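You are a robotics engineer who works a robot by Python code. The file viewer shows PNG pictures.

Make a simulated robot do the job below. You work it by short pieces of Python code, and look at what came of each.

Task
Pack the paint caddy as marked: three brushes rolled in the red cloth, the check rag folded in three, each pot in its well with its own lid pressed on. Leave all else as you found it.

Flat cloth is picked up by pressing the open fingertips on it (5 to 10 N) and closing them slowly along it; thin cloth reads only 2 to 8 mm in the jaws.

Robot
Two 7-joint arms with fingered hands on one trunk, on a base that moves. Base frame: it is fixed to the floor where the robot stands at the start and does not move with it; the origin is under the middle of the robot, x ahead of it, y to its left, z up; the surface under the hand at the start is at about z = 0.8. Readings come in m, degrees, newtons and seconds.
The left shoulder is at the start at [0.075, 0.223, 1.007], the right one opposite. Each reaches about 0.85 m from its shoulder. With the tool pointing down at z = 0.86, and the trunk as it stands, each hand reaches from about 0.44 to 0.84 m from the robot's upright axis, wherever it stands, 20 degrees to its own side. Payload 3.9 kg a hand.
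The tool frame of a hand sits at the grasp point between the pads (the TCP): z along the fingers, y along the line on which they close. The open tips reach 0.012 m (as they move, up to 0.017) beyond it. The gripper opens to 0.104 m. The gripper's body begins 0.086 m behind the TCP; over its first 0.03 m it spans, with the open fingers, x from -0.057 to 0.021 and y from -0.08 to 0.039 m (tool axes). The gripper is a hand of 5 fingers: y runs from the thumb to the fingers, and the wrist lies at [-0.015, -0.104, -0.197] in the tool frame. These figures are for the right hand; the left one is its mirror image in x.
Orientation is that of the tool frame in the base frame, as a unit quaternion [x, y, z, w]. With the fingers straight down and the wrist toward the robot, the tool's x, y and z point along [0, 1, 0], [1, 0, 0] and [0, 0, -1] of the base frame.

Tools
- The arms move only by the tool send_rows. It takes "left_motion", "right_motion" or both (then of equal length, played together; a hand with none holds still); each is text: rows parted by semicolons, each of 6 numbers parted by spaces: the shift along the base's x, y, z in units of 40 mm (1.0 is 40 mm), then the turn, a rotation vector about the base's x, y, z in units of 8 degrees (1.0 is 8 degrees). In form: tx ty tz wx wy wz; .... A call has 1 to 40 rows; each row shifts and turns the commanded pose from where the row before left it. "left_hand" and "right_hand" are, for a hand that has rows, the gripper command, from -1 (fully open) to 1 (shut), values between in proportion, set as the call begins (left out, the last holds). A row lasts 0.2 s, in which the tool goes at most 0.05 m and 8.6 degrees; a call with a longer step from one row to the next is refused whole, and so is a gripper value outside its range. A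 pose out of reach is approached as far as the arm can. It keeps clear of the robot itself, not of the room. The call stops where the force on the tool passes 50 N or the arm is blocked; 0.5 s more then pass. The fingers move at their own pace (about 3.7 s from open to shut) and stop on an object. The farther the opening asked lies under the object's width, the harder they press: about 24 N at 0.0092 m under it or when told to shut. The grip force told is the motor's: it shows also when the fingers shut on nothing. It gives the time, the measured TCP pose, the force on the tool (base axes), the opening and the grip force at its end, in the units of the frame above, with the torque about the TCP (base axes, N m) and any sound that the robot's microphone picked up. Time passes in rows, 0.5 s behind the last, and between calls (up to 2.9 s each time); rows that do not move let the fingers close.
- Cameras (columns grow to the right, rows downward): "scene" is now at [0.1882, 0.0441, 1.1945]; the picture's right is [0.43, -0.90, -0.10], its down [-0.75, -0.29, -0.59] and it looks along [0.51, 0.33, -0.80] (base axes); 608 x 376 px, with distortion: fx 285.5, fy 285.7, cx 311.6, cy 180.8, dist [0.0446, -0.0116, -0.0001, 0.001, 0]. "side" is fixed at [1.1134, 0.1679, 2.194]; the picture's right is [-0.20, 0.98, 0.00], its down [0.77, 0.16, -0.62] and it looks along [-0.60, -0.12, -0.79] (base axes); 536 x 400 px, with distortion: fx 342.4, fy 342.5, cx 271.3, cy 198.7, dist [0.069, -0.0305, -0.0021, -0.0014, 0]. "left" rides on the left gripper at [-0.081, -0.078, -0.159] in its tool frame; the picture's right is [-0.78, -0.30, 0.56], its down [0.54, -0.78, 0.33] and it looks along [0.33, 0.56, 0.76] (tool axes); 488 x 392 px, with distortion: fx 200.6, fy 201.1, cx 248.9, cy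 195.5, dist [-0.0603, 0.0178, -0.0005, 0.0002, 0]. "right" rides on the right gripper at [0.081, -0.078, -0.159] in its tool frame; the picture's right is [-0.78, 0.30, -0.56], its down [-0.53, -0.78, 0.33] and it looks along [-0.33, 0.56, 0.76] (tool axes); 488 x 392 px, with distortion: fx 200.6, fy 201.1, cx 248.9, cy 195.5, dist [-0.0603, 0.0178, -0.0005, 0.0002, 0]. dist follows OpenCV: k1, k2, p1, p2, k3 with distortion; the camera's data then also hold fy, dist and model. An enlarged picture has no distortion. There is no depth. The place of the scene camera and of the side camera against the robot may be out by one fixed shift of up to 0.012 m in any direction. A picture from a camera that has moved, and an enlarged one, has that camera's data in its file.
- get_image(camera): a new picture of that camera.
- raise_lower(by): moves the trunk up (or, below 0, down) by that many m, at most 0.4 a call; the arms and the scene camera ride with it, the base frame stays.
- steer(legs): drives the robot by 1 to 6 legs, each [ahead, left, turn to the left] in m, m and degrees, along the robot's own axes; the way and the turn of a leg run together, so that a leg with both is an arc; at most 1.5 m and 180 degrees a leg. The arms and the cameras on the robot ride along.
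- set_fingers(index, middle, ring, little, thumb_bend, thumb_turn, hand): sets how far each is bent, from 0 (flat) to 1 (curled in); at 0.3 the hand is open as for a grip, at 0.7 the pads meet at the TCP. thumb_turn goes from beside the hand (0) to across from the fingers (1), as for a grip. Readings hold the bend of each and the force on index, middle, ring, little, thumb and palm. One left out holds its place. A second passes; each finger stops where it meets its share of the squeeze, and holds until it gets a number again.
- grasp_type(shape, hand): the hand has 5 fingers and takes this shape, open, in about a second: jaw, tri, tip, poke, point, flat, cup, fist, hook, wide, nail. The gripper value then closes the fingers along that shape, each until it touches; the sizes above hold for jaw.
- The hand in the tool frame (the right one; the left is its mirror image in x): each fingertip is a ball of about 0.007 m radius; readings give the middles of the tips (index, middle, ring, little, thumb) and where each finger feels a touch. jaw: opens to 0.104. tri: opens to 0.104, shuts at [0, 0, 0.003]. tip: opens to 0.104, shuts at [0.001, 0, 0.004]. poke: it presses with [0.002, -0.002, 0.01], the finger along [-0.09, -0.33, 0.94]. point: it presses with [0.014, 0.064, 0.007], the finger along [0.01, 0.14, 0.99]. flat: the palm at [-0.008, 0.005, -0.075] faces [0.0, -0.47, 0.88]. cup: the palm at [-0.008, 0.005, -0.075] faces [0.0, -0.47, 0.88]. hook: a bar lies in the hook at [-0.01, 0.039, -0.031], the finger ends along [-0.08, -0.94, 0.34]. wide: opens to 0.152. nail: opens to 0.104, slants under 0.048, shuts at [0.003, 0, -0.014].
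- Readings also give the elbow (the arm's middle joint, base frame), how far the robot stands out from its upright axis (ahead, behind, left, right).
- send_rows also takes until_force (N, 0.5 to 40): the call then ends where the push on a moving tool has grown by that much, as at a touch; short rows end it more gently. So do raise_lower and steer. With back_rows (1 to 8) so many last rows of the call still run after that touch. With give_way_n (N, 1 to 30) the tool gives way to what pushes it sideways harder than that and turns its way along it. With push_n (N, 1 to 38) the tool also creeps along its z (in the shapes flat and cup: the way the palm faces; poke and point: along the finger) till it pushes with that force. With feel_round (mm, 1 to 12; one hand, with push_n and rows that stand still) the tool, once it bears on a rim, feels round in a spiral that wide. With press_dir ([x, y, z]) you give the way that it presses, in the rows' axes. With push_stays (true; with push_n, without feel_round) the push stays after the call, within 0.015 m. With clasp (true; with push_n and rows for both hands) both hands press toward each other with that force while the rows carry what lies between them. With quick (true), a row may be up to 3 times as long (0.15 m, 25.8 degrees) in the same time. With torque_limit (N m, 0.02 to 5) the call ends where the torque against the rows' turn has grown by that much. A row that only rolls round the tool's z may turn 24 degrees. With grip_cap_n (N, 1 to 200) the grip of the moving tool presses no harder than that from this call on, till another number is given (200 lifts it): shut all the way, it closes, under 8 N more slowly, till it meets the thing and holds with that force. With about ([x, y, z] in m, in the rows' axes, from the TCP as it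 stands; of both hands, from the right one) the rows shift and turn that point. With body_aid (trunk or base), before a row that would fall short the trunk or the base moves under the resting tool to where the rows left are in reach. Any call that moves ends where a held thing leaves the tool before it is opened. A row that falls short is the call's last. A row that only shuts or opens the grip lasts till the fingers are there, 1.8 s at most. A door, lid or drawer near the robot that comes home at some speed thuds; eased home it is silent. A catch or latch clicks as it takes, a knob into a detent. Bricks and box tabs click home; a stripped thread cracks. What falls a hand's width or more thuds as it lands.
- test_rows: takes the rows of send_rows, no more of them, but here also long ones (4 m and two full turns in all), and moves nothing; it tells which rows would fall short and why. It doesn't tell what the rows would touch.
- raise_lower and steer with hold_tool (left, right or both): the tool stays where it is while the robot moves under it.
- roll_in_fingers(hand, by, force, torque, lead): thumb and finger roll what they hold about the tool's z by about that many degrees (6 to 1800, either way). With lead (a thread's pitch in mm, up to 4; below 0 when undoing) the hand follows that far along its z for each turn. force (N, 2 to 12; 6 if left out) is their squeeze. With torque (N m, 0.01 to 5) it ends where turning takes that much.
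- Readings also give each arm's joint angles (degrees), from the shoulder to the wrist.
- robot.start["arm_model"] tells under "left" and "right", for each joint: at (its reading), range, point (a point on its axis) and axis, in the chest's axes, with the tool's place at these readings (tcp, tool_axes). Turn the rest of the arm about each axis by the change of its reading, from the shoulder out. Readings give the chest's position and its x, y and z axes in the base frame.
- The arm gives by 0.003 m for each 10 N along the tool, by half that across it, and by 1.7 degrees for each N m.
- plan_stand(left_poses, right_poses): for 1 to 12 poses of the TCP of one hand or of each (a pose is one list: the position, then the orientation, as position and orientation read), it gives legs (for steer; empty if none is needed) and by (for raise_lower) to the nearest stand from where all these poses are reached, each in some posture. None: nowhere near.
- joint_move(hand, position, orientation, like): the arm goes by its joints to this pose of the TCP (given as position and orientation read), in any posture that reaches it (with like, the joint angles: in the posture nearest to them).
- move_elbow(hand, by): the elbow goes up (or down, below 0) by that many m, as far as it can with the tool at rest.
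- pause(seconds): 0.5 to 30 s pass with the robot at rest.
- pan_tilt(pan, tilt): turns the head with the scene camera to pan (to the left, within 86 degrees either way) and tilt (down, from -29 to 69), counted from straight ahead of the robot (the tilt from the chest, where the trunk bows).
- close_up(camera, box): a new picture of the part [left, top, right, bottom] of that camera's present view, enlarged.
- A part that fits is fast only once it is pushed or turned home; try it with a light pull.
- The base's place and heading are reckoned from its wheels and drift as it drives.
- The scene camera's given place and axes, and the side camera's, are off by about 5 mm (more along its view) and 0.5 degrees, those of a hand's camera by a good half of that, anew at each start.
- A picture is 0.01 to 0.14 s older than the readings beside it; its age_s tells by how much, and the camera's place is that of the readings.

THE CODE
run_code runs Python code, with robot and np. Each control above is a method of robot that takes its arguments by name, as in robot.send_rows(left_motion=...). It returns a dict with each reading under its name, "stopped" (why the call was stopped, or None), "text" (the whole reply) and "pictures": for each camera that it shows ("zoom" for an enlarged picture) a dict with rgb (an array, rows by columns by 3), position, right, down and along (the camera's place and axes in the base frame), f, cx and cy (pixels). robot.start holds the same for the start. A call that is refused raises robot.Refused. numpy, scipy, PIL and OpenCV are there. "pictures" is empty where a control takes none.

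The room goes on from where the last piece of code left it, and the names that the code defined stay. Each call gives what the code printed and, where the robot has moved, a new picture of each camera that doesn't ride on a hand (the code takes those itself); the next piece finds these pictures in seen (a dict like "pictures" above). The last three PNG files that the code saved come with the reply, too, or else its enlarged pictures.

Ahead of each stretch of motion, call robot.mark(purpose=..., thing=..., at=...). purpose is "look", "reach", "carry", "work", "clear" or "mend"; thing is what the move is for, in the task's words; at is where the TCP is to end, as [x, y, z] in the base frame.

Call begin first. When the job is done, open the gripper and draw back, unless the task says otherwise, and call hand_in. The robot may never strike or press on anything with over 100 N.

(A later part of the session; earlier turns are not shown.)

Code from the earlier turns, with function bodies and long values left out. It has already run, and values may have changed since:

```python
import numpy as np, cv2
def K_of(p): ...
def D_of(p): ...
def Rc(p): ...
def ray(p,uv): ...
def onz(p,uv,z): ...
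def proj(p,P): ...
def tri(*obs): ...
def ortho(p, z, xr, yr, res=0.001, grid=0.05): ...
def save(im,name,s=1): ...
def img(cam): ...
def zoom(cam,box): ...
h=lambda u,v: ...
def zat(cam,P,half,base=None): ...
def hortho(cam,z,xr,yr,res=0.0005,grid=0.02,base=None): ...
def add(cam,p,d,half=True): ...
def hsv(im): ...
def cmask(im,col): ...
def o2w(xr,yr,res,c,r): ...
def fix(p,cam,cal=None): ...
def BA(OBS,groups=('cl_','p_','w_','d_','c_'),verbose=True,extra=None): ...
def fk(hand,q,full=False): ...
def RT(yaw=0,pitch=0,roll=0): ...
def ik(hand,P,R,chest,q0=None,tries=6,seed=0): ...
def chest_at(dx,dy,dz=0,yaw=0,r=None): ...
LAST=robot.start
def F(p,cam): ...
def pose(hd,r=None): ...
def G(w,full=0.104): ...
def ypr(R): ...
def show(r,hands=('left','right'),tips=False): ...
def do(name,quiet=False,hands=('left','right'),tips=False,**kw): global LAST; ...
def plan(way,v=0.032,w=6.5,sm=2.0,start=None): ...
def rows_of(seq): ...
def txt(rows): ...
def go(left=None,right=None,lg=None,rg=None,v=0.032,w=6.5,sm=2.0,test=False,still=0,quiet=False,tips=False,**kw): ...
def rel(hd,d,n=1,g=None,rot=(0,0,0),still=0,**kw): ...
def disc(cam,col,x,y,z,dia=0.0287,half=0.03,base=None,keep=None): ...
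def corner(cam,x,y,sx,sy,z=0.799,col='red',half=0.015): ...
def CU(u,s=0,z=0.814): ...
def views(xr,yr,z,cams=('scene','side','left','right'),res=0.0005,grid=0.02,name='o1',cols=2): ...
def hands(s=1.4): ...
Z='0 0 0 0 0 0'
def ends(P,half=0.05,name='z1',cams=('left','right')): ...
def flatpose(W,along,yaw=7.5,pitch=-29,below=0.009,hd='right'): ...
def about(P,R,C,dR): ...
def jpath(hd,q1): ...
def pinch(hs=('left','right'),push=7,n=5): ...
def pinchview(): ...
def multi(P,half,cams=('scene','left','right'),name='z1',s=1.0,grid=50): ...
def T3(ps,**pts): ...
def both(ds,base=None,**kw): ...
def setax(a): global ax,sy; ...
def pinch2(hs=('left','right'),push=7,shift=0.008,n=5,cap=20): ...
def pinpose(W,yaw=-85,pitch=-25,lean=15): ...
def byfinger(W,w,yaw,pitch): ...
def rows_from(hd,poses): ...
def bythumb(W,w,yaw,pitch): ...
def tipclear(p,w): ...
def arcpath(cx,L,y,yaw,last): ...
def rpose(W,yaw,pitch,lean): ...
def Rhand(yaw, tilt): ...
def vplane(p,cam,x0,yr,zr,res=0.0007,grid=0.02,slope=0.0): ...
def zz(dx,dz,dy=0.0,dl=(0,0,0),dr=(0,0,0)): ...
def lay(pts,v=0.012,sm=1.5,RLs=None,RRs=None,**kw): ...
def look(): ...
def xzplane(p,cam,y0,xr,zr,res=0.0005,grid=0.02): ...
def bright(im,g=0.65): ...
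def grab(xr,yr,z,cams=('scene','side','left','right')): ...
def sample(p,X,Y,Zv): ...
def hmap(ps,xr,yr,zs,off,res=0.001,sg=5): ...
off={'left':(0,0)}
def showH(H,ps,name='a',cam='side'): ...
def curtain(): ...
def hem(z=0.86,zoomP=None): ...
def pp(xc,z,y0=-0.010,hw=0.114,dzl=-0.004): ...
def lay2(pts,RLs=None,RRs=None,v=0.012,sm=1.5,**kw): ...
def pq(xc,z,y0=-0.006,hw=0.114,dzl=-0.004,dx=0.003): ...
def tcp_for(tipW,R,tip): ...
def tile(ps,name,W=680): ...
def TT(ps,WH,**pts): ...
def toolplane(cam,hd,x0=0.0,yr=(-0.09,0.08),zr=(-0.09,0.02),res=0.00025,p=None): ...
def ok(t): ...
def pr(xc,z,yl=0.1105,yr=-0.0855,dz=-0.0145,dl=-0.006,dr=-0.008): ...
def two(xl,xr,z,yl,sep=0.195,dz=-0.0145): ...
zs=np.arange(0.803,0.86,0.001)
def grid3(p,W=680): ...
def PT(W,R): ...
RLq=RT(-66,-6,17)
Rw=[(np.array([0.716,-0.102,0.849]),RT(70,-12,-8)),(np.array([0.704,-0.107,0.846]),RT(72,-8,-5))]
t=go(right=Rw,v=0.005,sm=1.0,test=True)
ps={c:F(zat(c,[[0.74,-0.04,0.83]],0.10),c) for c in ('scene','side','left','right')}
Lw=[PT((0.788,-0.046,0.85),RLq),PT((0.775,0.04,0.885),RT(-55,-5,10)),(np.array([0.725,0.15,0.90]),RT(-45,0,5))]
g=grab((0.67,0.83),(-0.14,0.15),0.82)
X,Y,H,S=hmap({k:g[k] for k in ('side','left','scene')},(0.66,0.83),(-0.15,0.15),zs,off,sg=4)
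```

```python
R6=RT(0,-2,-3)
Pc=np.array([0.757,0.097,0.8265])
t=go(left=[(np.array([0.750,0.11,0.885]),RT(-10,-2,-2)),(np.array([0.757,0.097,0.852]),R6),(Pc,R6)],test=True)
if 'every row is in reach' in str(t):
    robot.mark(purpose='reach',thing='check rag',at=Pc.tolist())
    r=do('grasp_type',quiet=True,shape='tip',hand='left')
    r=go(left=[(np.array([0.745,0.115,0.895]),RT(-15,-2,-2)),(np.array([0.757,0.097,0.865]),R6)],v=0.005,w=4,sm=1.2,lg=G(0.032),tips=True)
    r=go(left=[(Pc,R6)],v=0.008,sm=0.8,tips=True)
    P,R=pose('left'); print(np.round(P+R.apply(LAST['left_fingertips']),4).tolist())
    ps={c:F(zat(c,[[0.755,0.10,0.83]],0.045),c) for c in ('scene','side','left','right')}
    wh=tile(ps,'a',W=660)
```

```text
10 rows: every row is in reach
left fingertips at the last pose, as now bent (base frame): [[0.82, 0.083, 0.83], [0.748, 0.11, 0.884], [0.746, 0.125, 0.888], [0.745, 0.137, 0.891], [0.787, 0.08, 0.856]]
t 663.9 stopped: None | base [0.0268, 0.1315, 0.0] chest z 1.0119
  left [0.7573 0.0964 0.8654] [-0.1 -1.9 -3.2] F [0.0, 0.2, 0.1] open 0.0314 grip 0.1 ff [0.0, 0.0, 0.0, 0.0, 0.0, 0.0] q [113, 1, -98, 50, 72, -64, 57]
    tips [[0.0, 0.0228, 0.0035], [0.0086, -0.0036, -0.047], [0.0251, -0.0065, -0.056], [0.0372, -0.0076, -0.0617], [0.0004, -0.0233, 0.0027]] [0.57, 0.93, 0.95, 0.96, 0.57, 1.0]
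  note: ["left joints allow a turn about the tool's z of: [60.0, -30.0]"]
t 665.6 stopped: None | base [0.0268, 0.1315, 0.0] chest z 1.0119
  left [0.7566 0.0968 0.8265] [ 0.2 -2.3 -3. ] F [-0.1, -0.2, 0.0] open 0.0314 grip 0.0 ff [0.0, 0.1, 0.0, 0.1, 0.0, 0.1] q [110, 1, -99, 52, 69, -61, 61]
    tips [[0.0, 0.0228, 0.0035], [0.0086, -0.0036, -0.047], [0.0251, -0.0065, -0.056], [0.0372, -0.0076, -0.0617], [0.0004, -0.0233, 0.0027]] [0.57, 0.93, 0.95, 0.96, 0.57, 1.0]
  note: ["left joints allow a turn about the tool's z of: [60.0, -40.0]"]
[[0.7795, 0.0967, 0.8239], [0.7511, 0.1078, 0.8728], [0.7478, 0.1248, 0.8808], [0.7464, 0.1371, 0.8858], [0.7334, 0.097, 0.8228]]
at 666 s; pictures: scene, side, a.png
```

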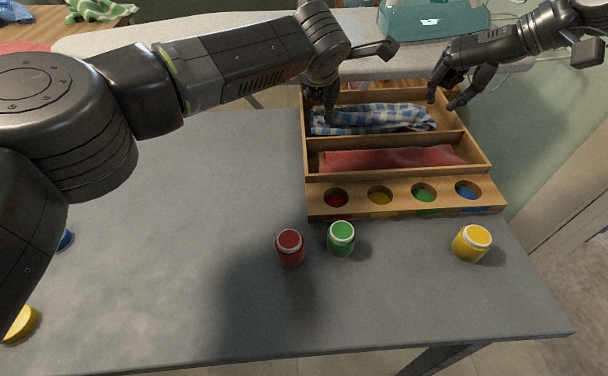

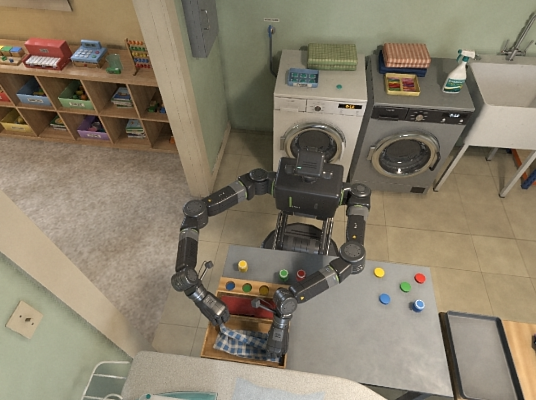

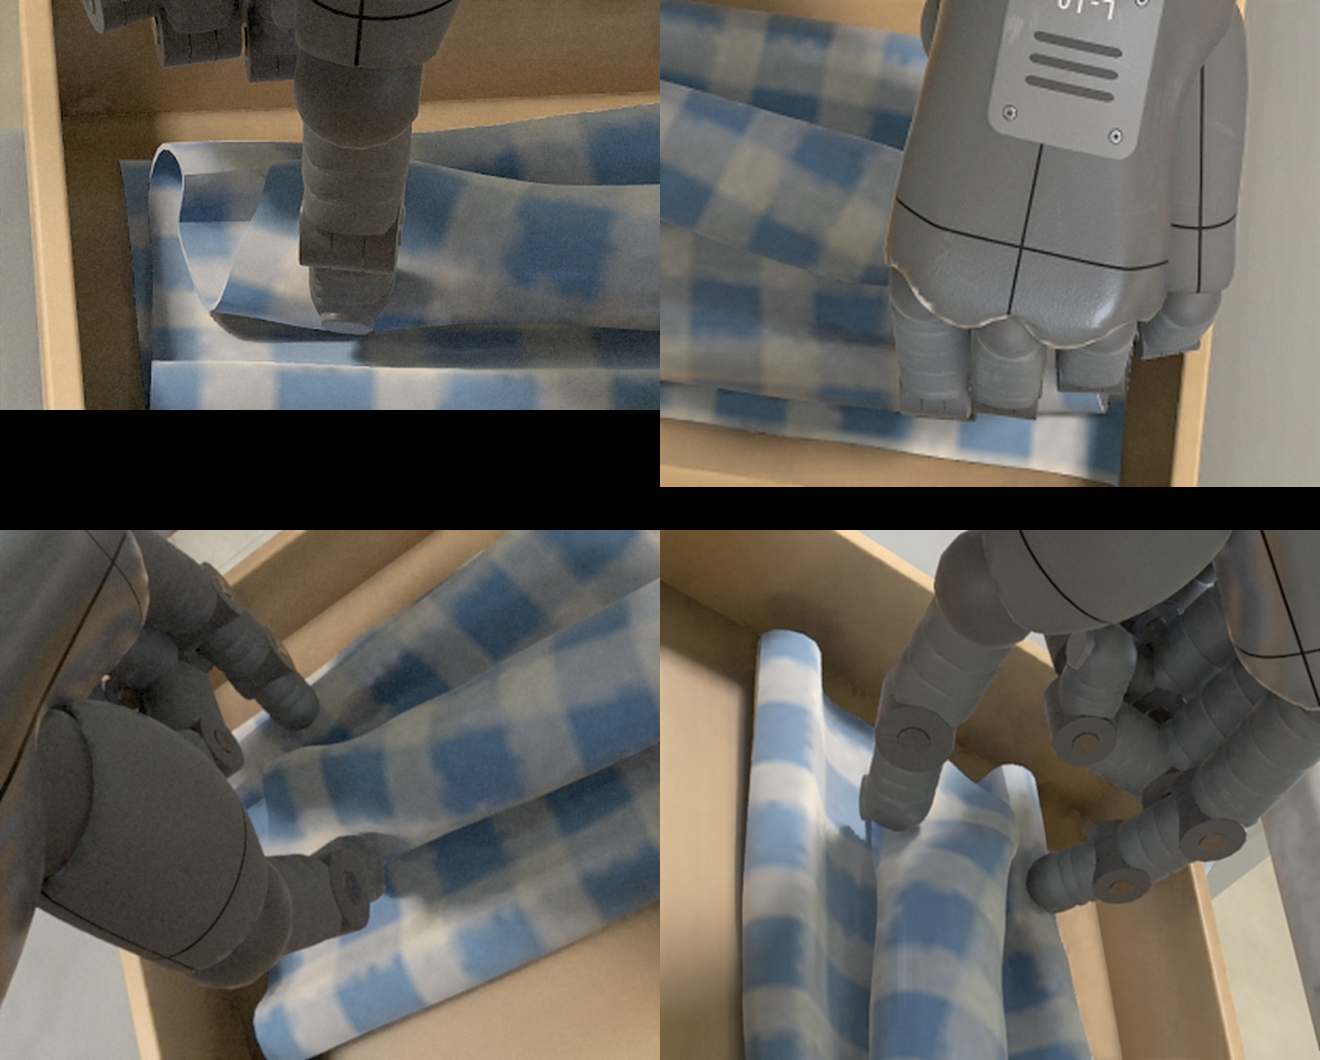

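```python
r=do('send_rows',hands=['left'],tips=True,left_motion=';'.join(['-0.03 0 -0.015 0 0 0']*2+[Z]*6),left_hand=1,grip_cap_n=12)
robot.mark(purpose='work',thing='check rag',at=[0.756,0.104,0.86])
r=go(left=[(np.array([0.757,0.104,0.858]),RT(-2,-15,-6))],v=0.008,sm=0.8,still=1,tips=True)
ps={c:F(zat(c,[[0.755,0.08,0.835]],0.065),c) for c in ('scene','side','left','right')}
wh=tile(ps,'a',W=660)
```

```text
t 667.6 stopped: None | base [0.0268, 0.1315, 0.0] chest z 1.0136
  left [0.7544 0.0972 0.8253] [ 0.3 -2.3 -3. ] F [-0.1, 0.4, 0.5] open 0.0 grip 12.3 ff [0.1, 0.0, 0.0, 0.1, 0.1, 0.0] q [110, 2, -101, 53, 69, -60, 62]
    tips [[-0.0036, 0.0036, 0.0042], [0.0096, -0.0039, -0.0497], [0.0246, -0.0068, -0.0585], [0.0356, -0.0076, -0.0643], [0.0, -0.0095, 0.0039]] [0.7, 0.95, 0.97, 0.98, 0.7, 1.0]
  note: ["left joints allow a turn about the tool's z of: [60.0, -40.0]"]
t 669.1 stopped: None | base [0.0268, 0.1315, 0.0] chest z 1.0136
  left [0.7568 0.1036 0.8583] [ -2.3 -14.8  -5.7] F [-0.1, 0.2, -0.1] open 0.0 grip 11.7 ff [0.0, 0.0, 0.0, 0.1, 0.1, 0.0] q [113, 10, -102, 69, 55, -55, 76]
    tips [[-0.0022, 0.0033, 0.0042], [0.0087, -0.0029, -0.0583], [0.025, -0.0041, -0.066], [0.0368, -0.0061, -0.0713], [0.0013, -0.0097, 0.0039]] [0.68, 1.0, 1.0, 1.0, 0.7, 1.0]
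  note: ["left joints allow a turn about the tool's z of: [80.0, -60.0]"]
at 669 s; pictures: scene, side, a.png
```

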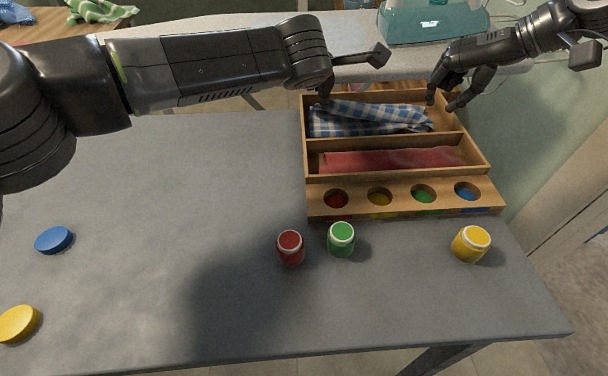

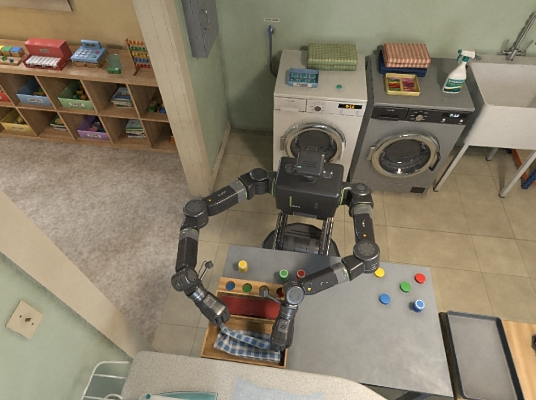

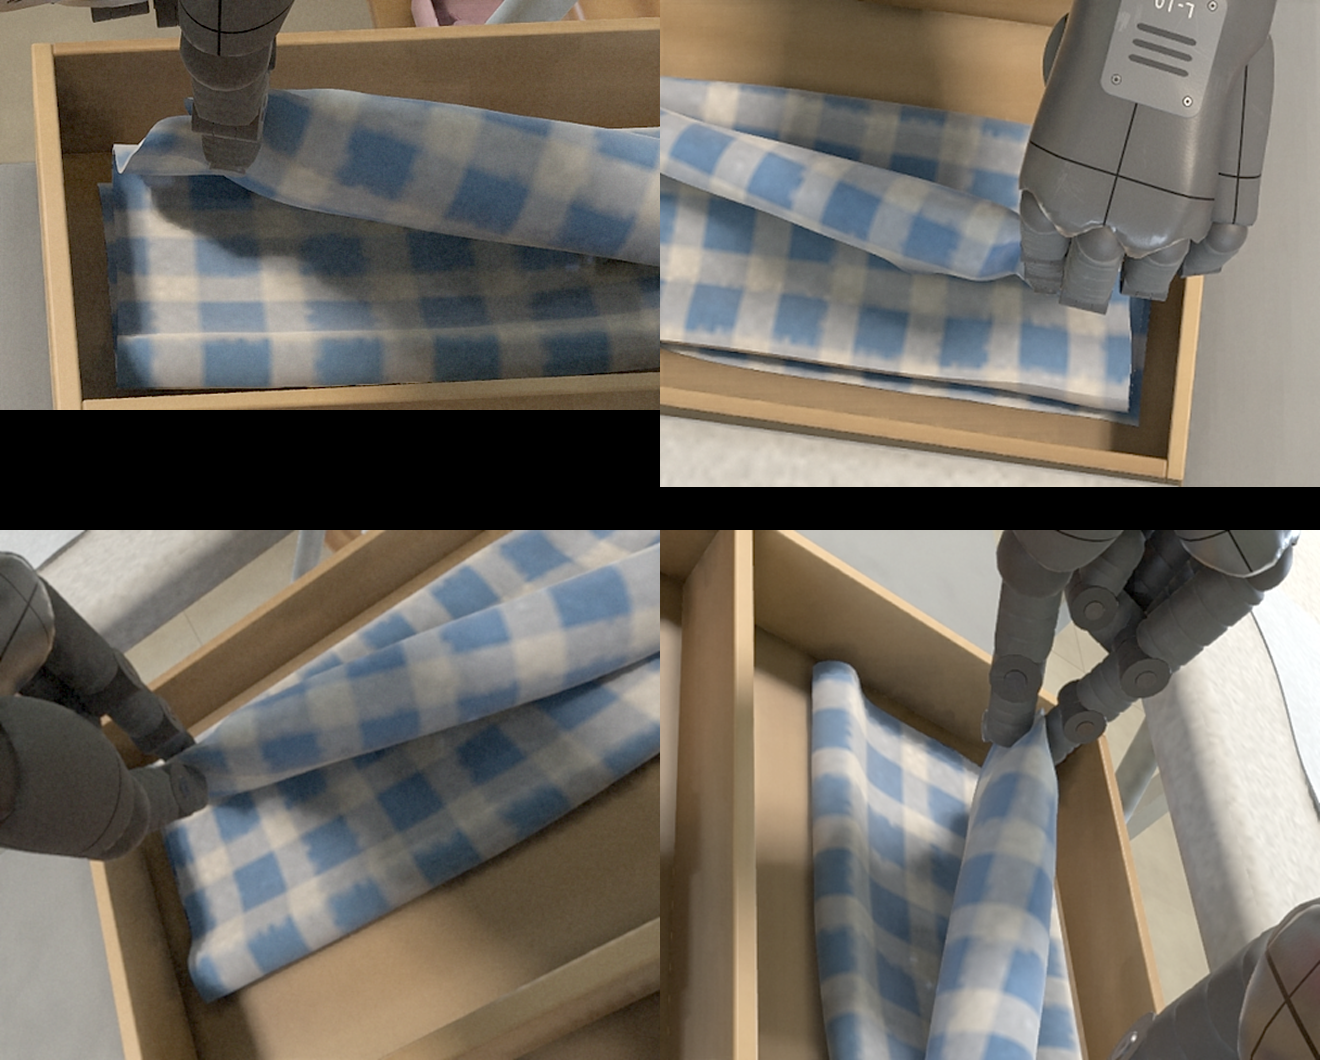

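```python
tpR=np.array([0.0140,0.0622,0.0005])
def PTR(W,R): return (np.array(W)-R.apply(tpR),R)
RRp=RT(68,-8,-12)
Rw=[PTR((0.765,0.0,0.885),RRp),PTR((0.791,0.072,0.86),RRp)]
Lw=[(np.array([0.751,0.106,0.856]),RT(-4,-20,-10)),(np.array([0.745,0.108,0.853]),RT(-5,-22,-14))]
t=go(left=Lw+[Lw[-1]],right=Rw+[PTR((0.791,0.072,0.8135),RRp)],v=0.014,test=True)
if 'every row is in reach' in str(t):
    robot.mark(purpose='reach',thing='check rag',at=Rw[-1][0].tolist())
    r=do('grasp_type',quiet=True,shape='point',hand='right')
    r=go(left=Lw,right=Rw,v=0.012,sm=1.2,still=1,tips=True)
    P,R=pose('right'); print(np.round(P+R.apply(LAST['right_fingertips']),4).tolist())
    ps={c:F(zat(c,[[0.765,0.07,0.85]],0.085),c) for c in ('scene','side','left','right')}
    wh=tile(ps,'a',W=660); views((0.65,0.85),(-0.17,0.17),0.82,cams=('side',),cols=1,res=0.00035)
```

```text
16 rows: every row is in reach
left fingertips at the last pose, as now bent (base frame): [[0.75, 0.105, 0.851], [0.724, 0.133, 0.902], [0.723, 0.151, 0.905], [0.722, 0.164, 0.906], [0.737, 0.109, 0.845]]
right fingertips at the last pose, as now bent (base frame): [[0.788, 0.025, 0.807], [0.776, 0.0, 0.855], [0.787, -0.009, 0.867], [0.795, -0.015, 0.875], [0.774, -0.007, 0.803]]
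t 673.9 stopped: None | base [0.0268, 0.1315, 0.0] chest z 1.0126
  left [0.7446 0.1088 0.8527] [ -5.  -22.1 -14. ] F [0.1, 0.4, 0.1] open 0.0 grip 11.7 ff [0.1, 0.0, 0.0, 0.0, 0.0, 0.0] q [110, 18, -102, 82, 40, -46, 88]
    tips [[-0.0022, 0.0033, 0.0042], [0.0087, -0.0029, -0.0583], [0.025, -0.0041, -0.066], [0.0368, -0.0061, -0.0713], [0.0013, -0.0097, 0.0039]] [0.68, 1.0, 1.0, 1.0, 0.7, 1.0]
  right [0.7806 0.0099 0.8544] [ 68.   -7.8 -11.8] F [-0.5, 0.1, 0.3] open 0.0 grip 0.0 ff [0.0, 0.1, 0.1, 0.0, 0.0, 0.1] q [107, 22, -92, 43, 121, -55, -58]
    tips [[0.0141, 0.0632, -0.0003], [-0.0103, -0.0076, -0.058], [-0.0253, -0.0096, -0.0622], [-0.0374, -0.0091, -0.0673], [0.0174, 0.0314, -0.0268]] [0.29, 1.0, 1.0, 1.0, 0.99, 0.87]
  note: ["left joints allow a turn about the tool's z of: [30.0, -100.0]", "right joints allow a turn about the tool's z of: [30.0, -10.0]"]
[[0.7913, 0.0735, 0.8604], [0.7731, -0.0038, 0.9117], [0.7848, -0.0117, 0.9185], [0.7946, -0.0163, 0.926], [0.7702, 0.0443, 0.8811]]
at 674 s; pictures: scene, side, a.png, o1.png
```

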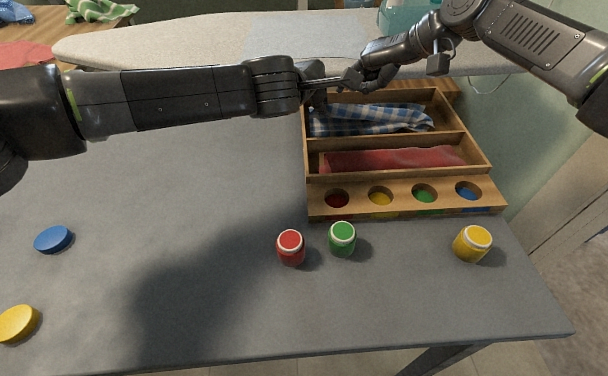

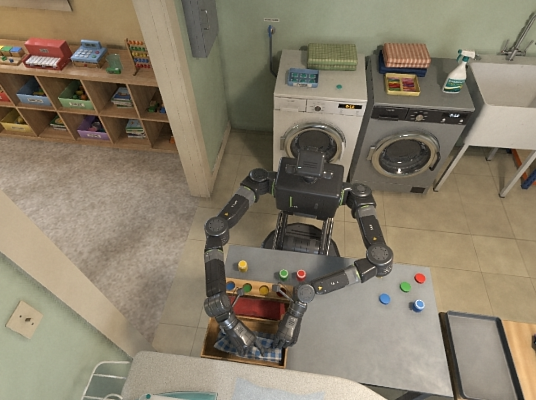

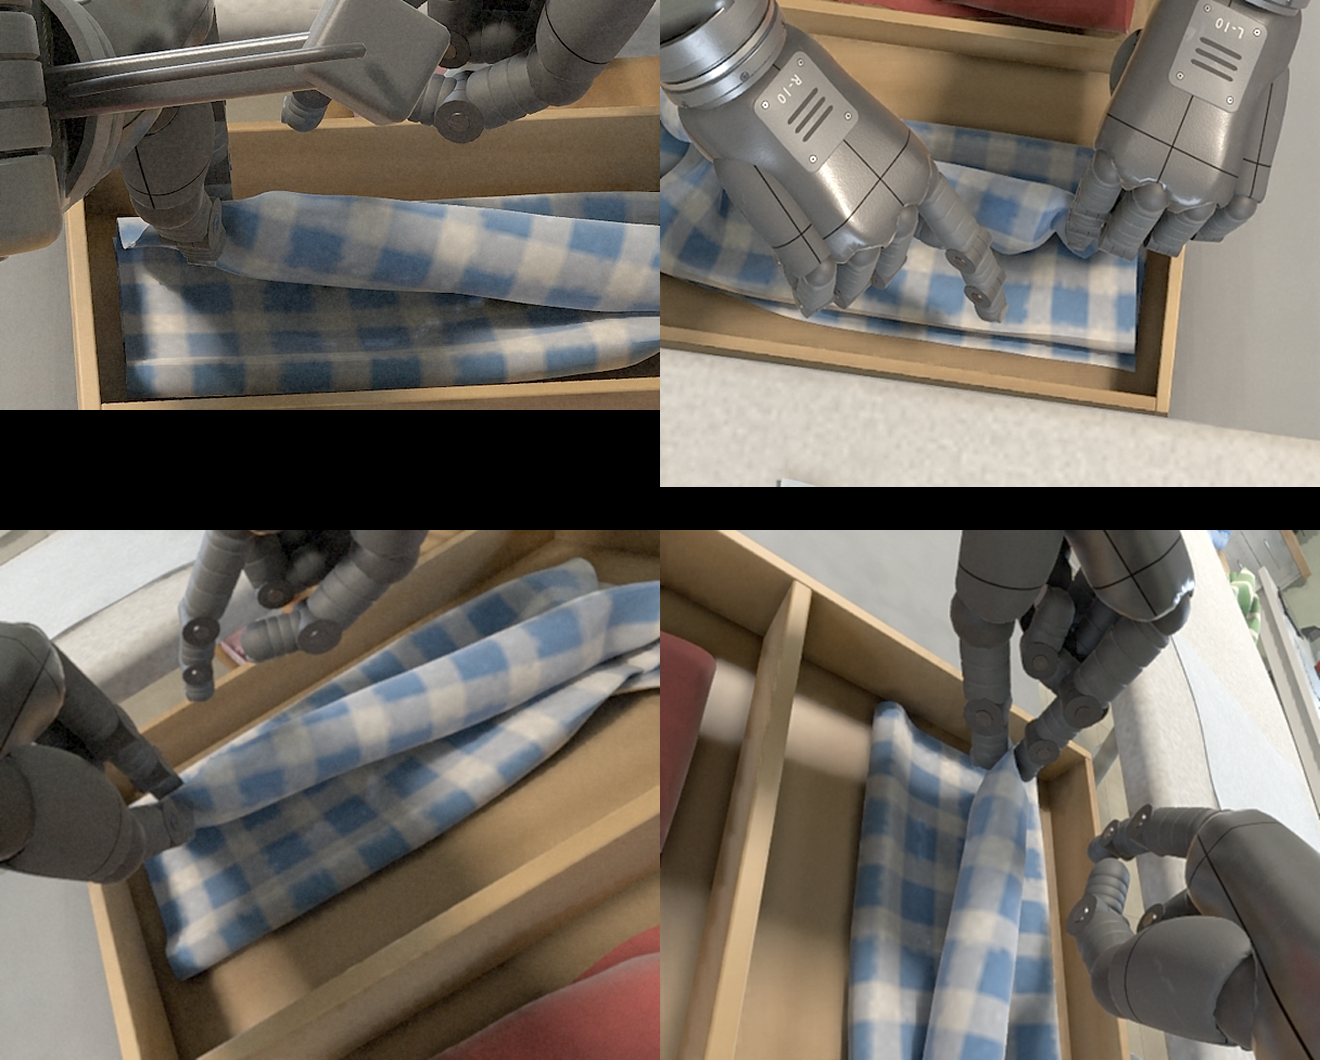

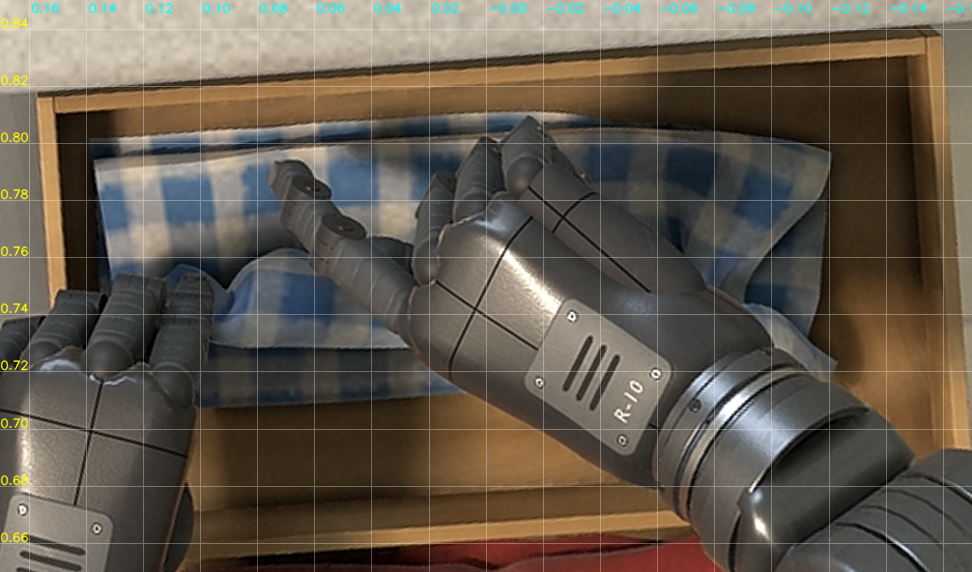

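```python
RRp=RT(68,-6,-12)
Rw=[PTR((0.793,0.090,0.838),RRp),PTR((0.794,0.091,0.811),RRp)]
t=go(right=Rw,v=0.008,test=True)
if 'every row is in reach' in str(t):
    robot.mark(purpose='work',thing='check rag',at=Rw[-1][0].tolist())
    r=go(right=Rw,v=[0.009,0.006],sm=1.0,still=2,tips=True)
    P,R=pose('right'); print(np.round(P+R.apply(LAST['right_fingertips']),4).tolist())
    robot.mark(purpose='work',thing='check rag',at=[0.712,0.113,0.842])
    r=go(left=[(np.array([0.712,0.113,0.842]),RT(-5,-22,-14))],v=0.005,sm=0.8,still=2,until_force=1.8)
    ps={c:F(zat(c,[[0.745,0.07,0.84]],0.085),c) for c in ('scene','side','left','right')}
    wh=tile(ps,'a',W=660)
```

```text
9 rows: every row is in reach
right fingertips at the last pose, as now bent (base frame): [[0.794, 0.091, 0.812], [0.776, 0.017, 0.866], [0.787, 0.008, 0.874], [0.798, 0.004, 0.88], [0.772, 0.063, 0.834]]
t 676.4 stopped: None | base [0.0268, 0.1315, 0.0] chest z 1.013
  right [0.7834 0.0282 0.8088] [ 67.7  -6.4 -12. ] F [-0.6, -0.4, 2.6] open 0.0 grip 0.1 ff [0.0, 0.0, 0.0, 0.0, 0.0, 0.0] q [104, 19, -94, 42, 122, -51, -59]
    tips [[0.0141, 0.0632, -0.0003], [-0.0103, -0.0076, -0.058], [-0.0253, -0.0096, -0.0622], [-0.0374, -0.0091, -0.0673], [0.0174, 0.0314, -0.0268]] [0.28, 1.0, 1.0, 1.0, 0.99, 0.87]
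  note: ["right joints allow a turn about the tool's z of: [20.0, -10.0]"]
[[0.7946, 0.0918, 0.8132], [0.7762, 0.0159, 0.8665], [0.7879, 0.0081, 0.8734], [0.7978, 0.0037, 0.8809], [0.7734, 0.0633, 0.8347]]
t 679.0 stopped: None | base [0.0268, 0.1315, 0.0] chest z 1.013
  left [0.7116 0.1128 0.8424] [ -5.  -22.1 -14. ] F [0.0, 0.5, 0.2] open 0.0 grip 11.9 ff [0.1, 0.1, 0.0, 0.1, 0.0, 0.0] q [109, 22, -102, 90, 35, -50, 93]
  note: ["left joints allow a turn about the tool's z of: [120.0, -120.0]"]
at 679 s; pictures: scene, side, a.png
```

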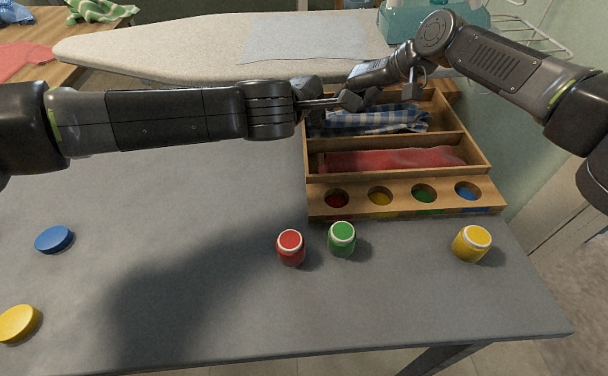

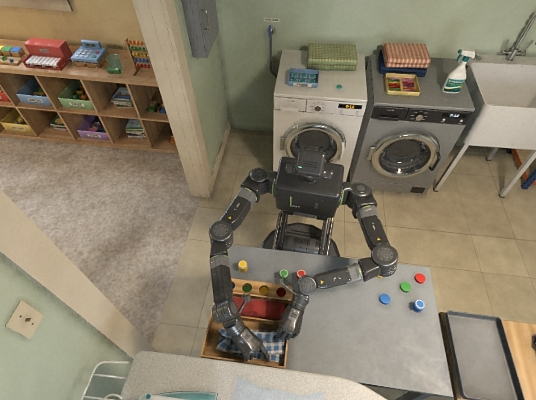

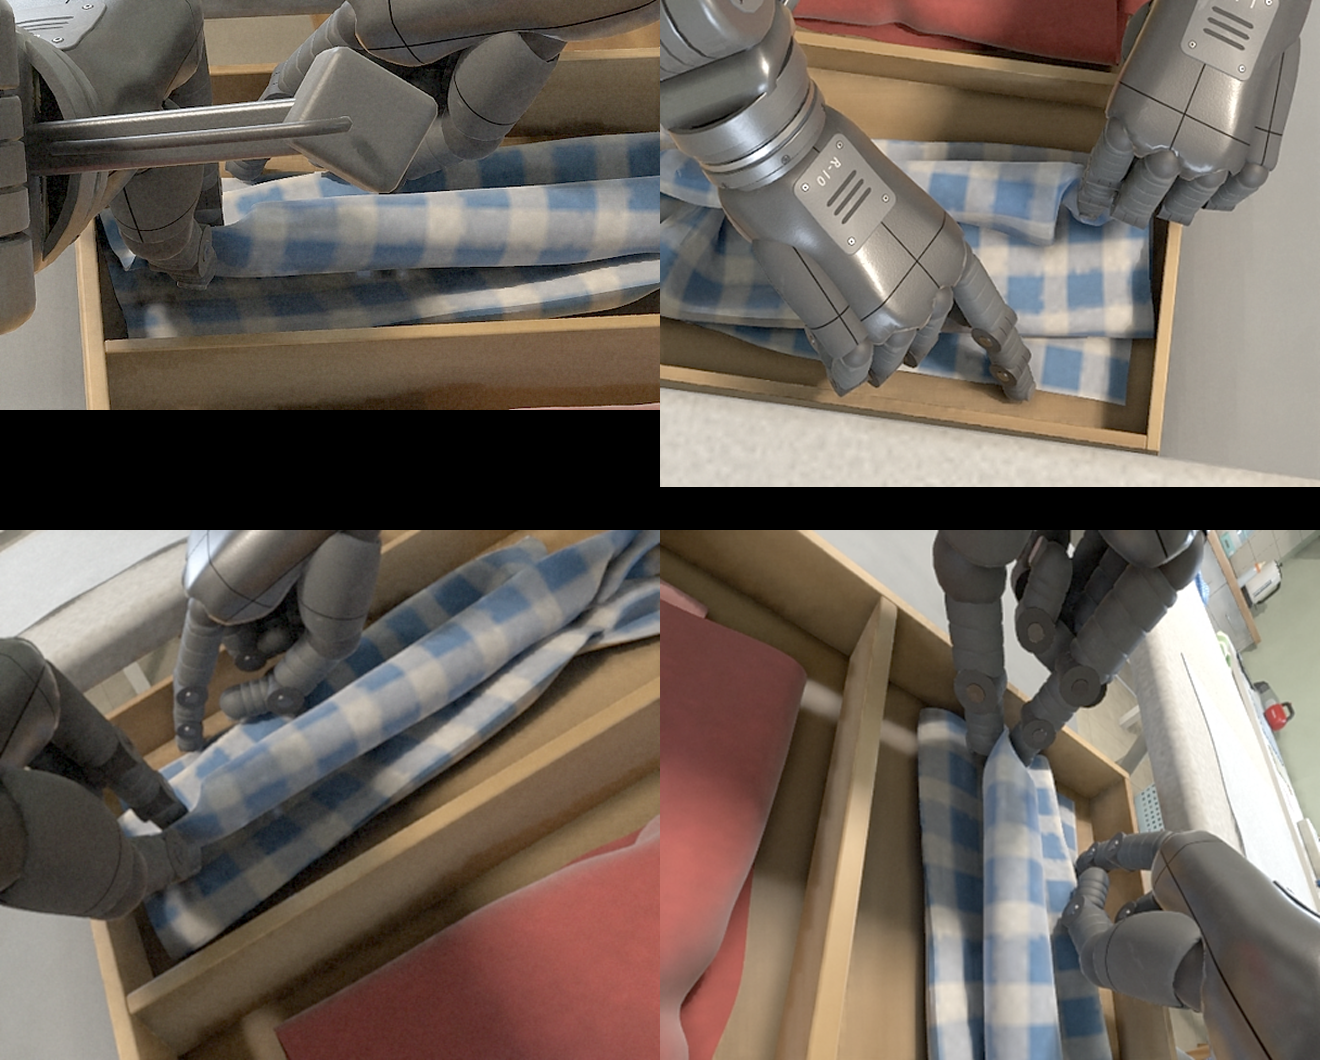

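```python
robot.mark(purpose='mend',thing='check rag',at=[0.775,0.11,0.862])
Rw=[PTR((0.796,0.085,0.845),RRp),PTR((0.790,0.060,0.868),RRp),PTR((0.786,0.055,0.868),RRp)]
Lw=[(np.array([0.722,0.112,0.856]),RT(-5,-24,-14)),(np.array([0.755,0.111,0.872]),RT(-5,-28,-14)),(np.array([0.782,0.110,0.862]),RT(-5,-32,-14))]
t=go(left=Lw,right=Rw,v=0.01,test=True)
if 'every row is in reach' in str(t):
    r=go(left=Lw,right=Rw,v=0.010,sm=1.2,still=1)
    ps={c:F(zat(c,[[0.745,0.06,0.84]],0.095),c) for c in ('scene','side','left','right')}
    wh=tile(ps,'a',W=660); views((0.65,0.85),(-0.17,0.17),0.818,cams=('side','scene'),cols=1,res=0.00035)
```

```text
12 rows: every row is in reach
left fingertips at the last pose, as now bent (base frame): [[0.787, 0.107, 0.861], [0.753, 0.135, 0.906], [0.752, 0.153, 0.909], [0.75, 0.166, 0.909], [0.776, 0.11, 0.853]]
right fingertips at the last pose, as now bent (base frame): [[0.786, 0.055, 0.865], [0.768, -0.019, 0.921], [0.78, -0.027, 0.929], [0.79, -0.031, 0.935], [0.764, 0.027, 0.889]]
t 681.7 stopped: None | base [0.0268, 0.1315, 0.0] chest z 1.0128
  left [0.7828 0.1104 0.8621] [ -5.  -32.2 -14.2] F [-0.2, 0.5, 0.2] open 0.0 grip 11.4 ff [0.1, 0.0, 0.0, 0.0, 0.1, 0.0] q [106, 17, -101, 76, 24, -41, 95]
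  right [ 0.776  -0.0078  0.8629] [ 68.2  -5.6 -12.1] F [-0.3, 0.0, 0.2] open 0.096 grip 0.1 ff [0.0, 0.0, 0.1, 0.0, 0.0, 0.0] q [109, 23, -93, 44, 121, -57, -58]
  note: ["left joints allow a turn about the tool's z of: [90.0, -100.0]", "right joints allow a turn about the tool's z of: [30.0, -10.0]"]
at 682 s; pictures: scene, side, a.png, o1.png
```

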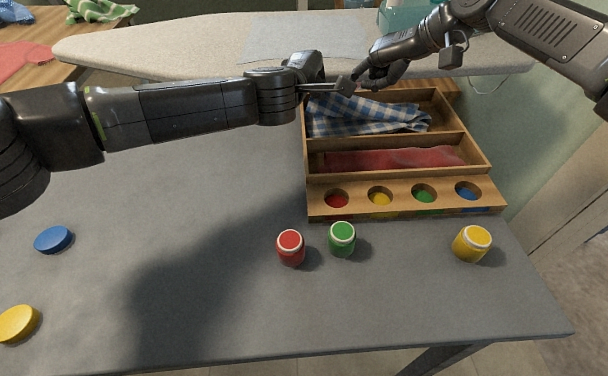

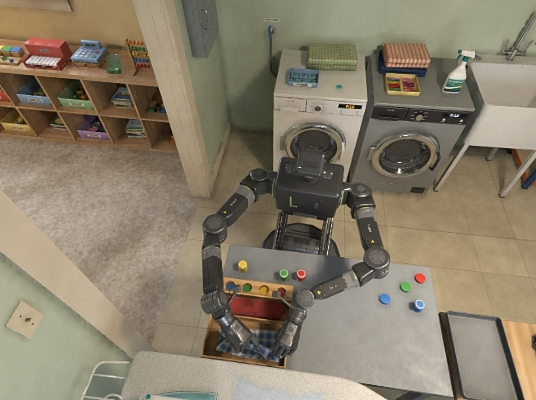

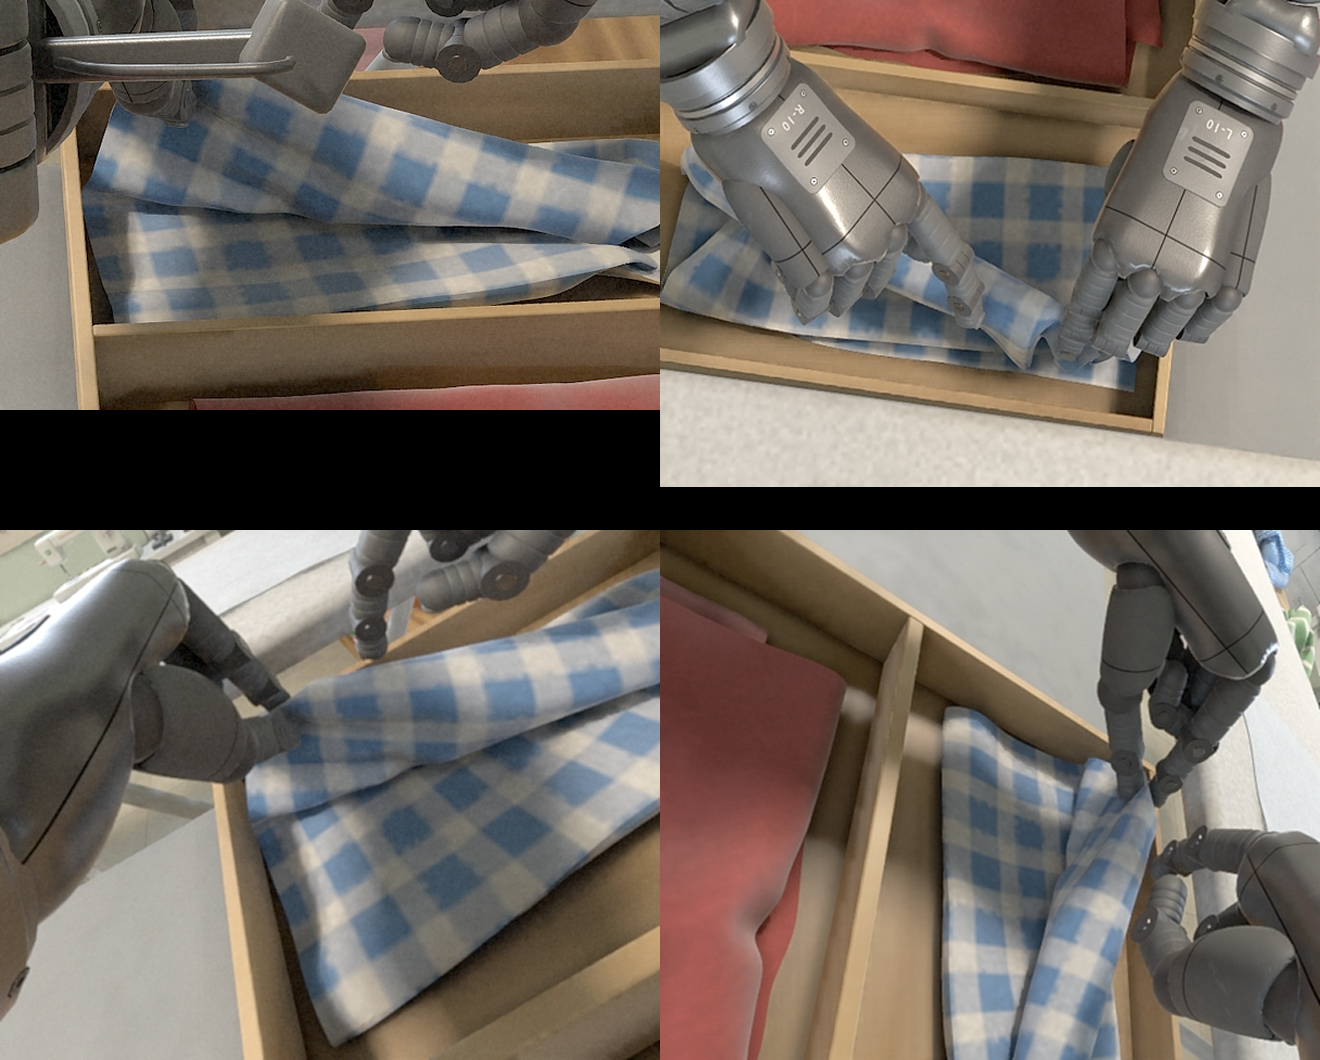

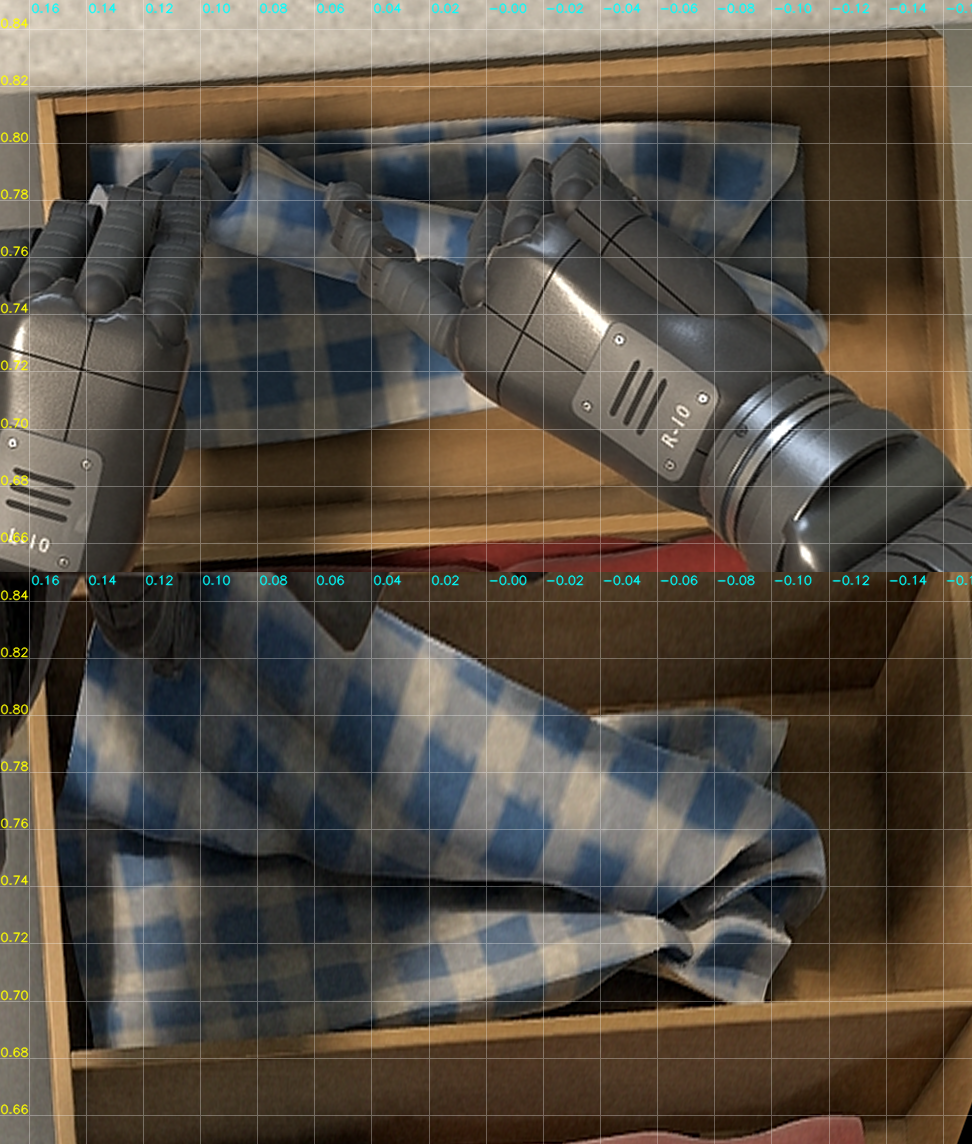

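```python
robot.mark(purpose='work',thing='check rag',at=[0.742,0.098,0.85])
Lw=[(np.array([0.765,0.101,0.858]),RT(-5,-28,-14)),(np.array([0.742,0.097,0.850]),RT(-5,-24,-14))]
Rw=[PTR((0.785,0.045,0.868),RRp),PTR((0.783,0.050,0.866),RRp)]
r=go(left=Lw,right=Rw,v=0.008,sm=1.0,still=1)
ps={c:F(zat(c,[[0.76,0.07,0.83]],0.07),c) for c in ('scene','side','left','right')}
wh=tile(ps,'a',W=660); views((0.65,0.85),(-0.17,0.17),0.818,cams=('side',),cols=1,res=0.00035); print(off)
```

```text
t 683.4 stopped: None | base [0.0268, 0.1315, 0.0] chest z 1.0128
  left [0.7417 0.0973 0.8502] [ -4.9 -23.7 -14.2] F [-0.1, 0.4, 0.3] open 0.0 grip 11.8 ff [0.0, 0.0, 0.1, 0.0, 0.1, 0.0] q [108, 18, -102, 82, 36, -47, 91]
  right [ 0.7717 -0.0122  0.8629] [ 68.2  -6.1 -12. ] F [-0.3, 0.0, 0.2] open 0.096 grip 0.0 ff [0.0, 0.0, 0.0, 0.0, 0.0, 0.0] q [109, 25, -92, 46, 120, -57, -57]
  note: ["left joints allow a turn about the tool's z of: [100.0, -100.0]", "right joints allow a turn about the tool's z of: [30.0, -10.0]"]
{'left': (0, 0), 'side': (np.float64(0.003000000000000013), np.float64(-0.0029999999999999923)), 'right': (np.float64(0.0010000000000000113), np.float64(-0.0019999999999999914)), 'scene': (-0.003, 0.0)}
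at 683 s; pictures: scene, side, a.png, o1.png
```

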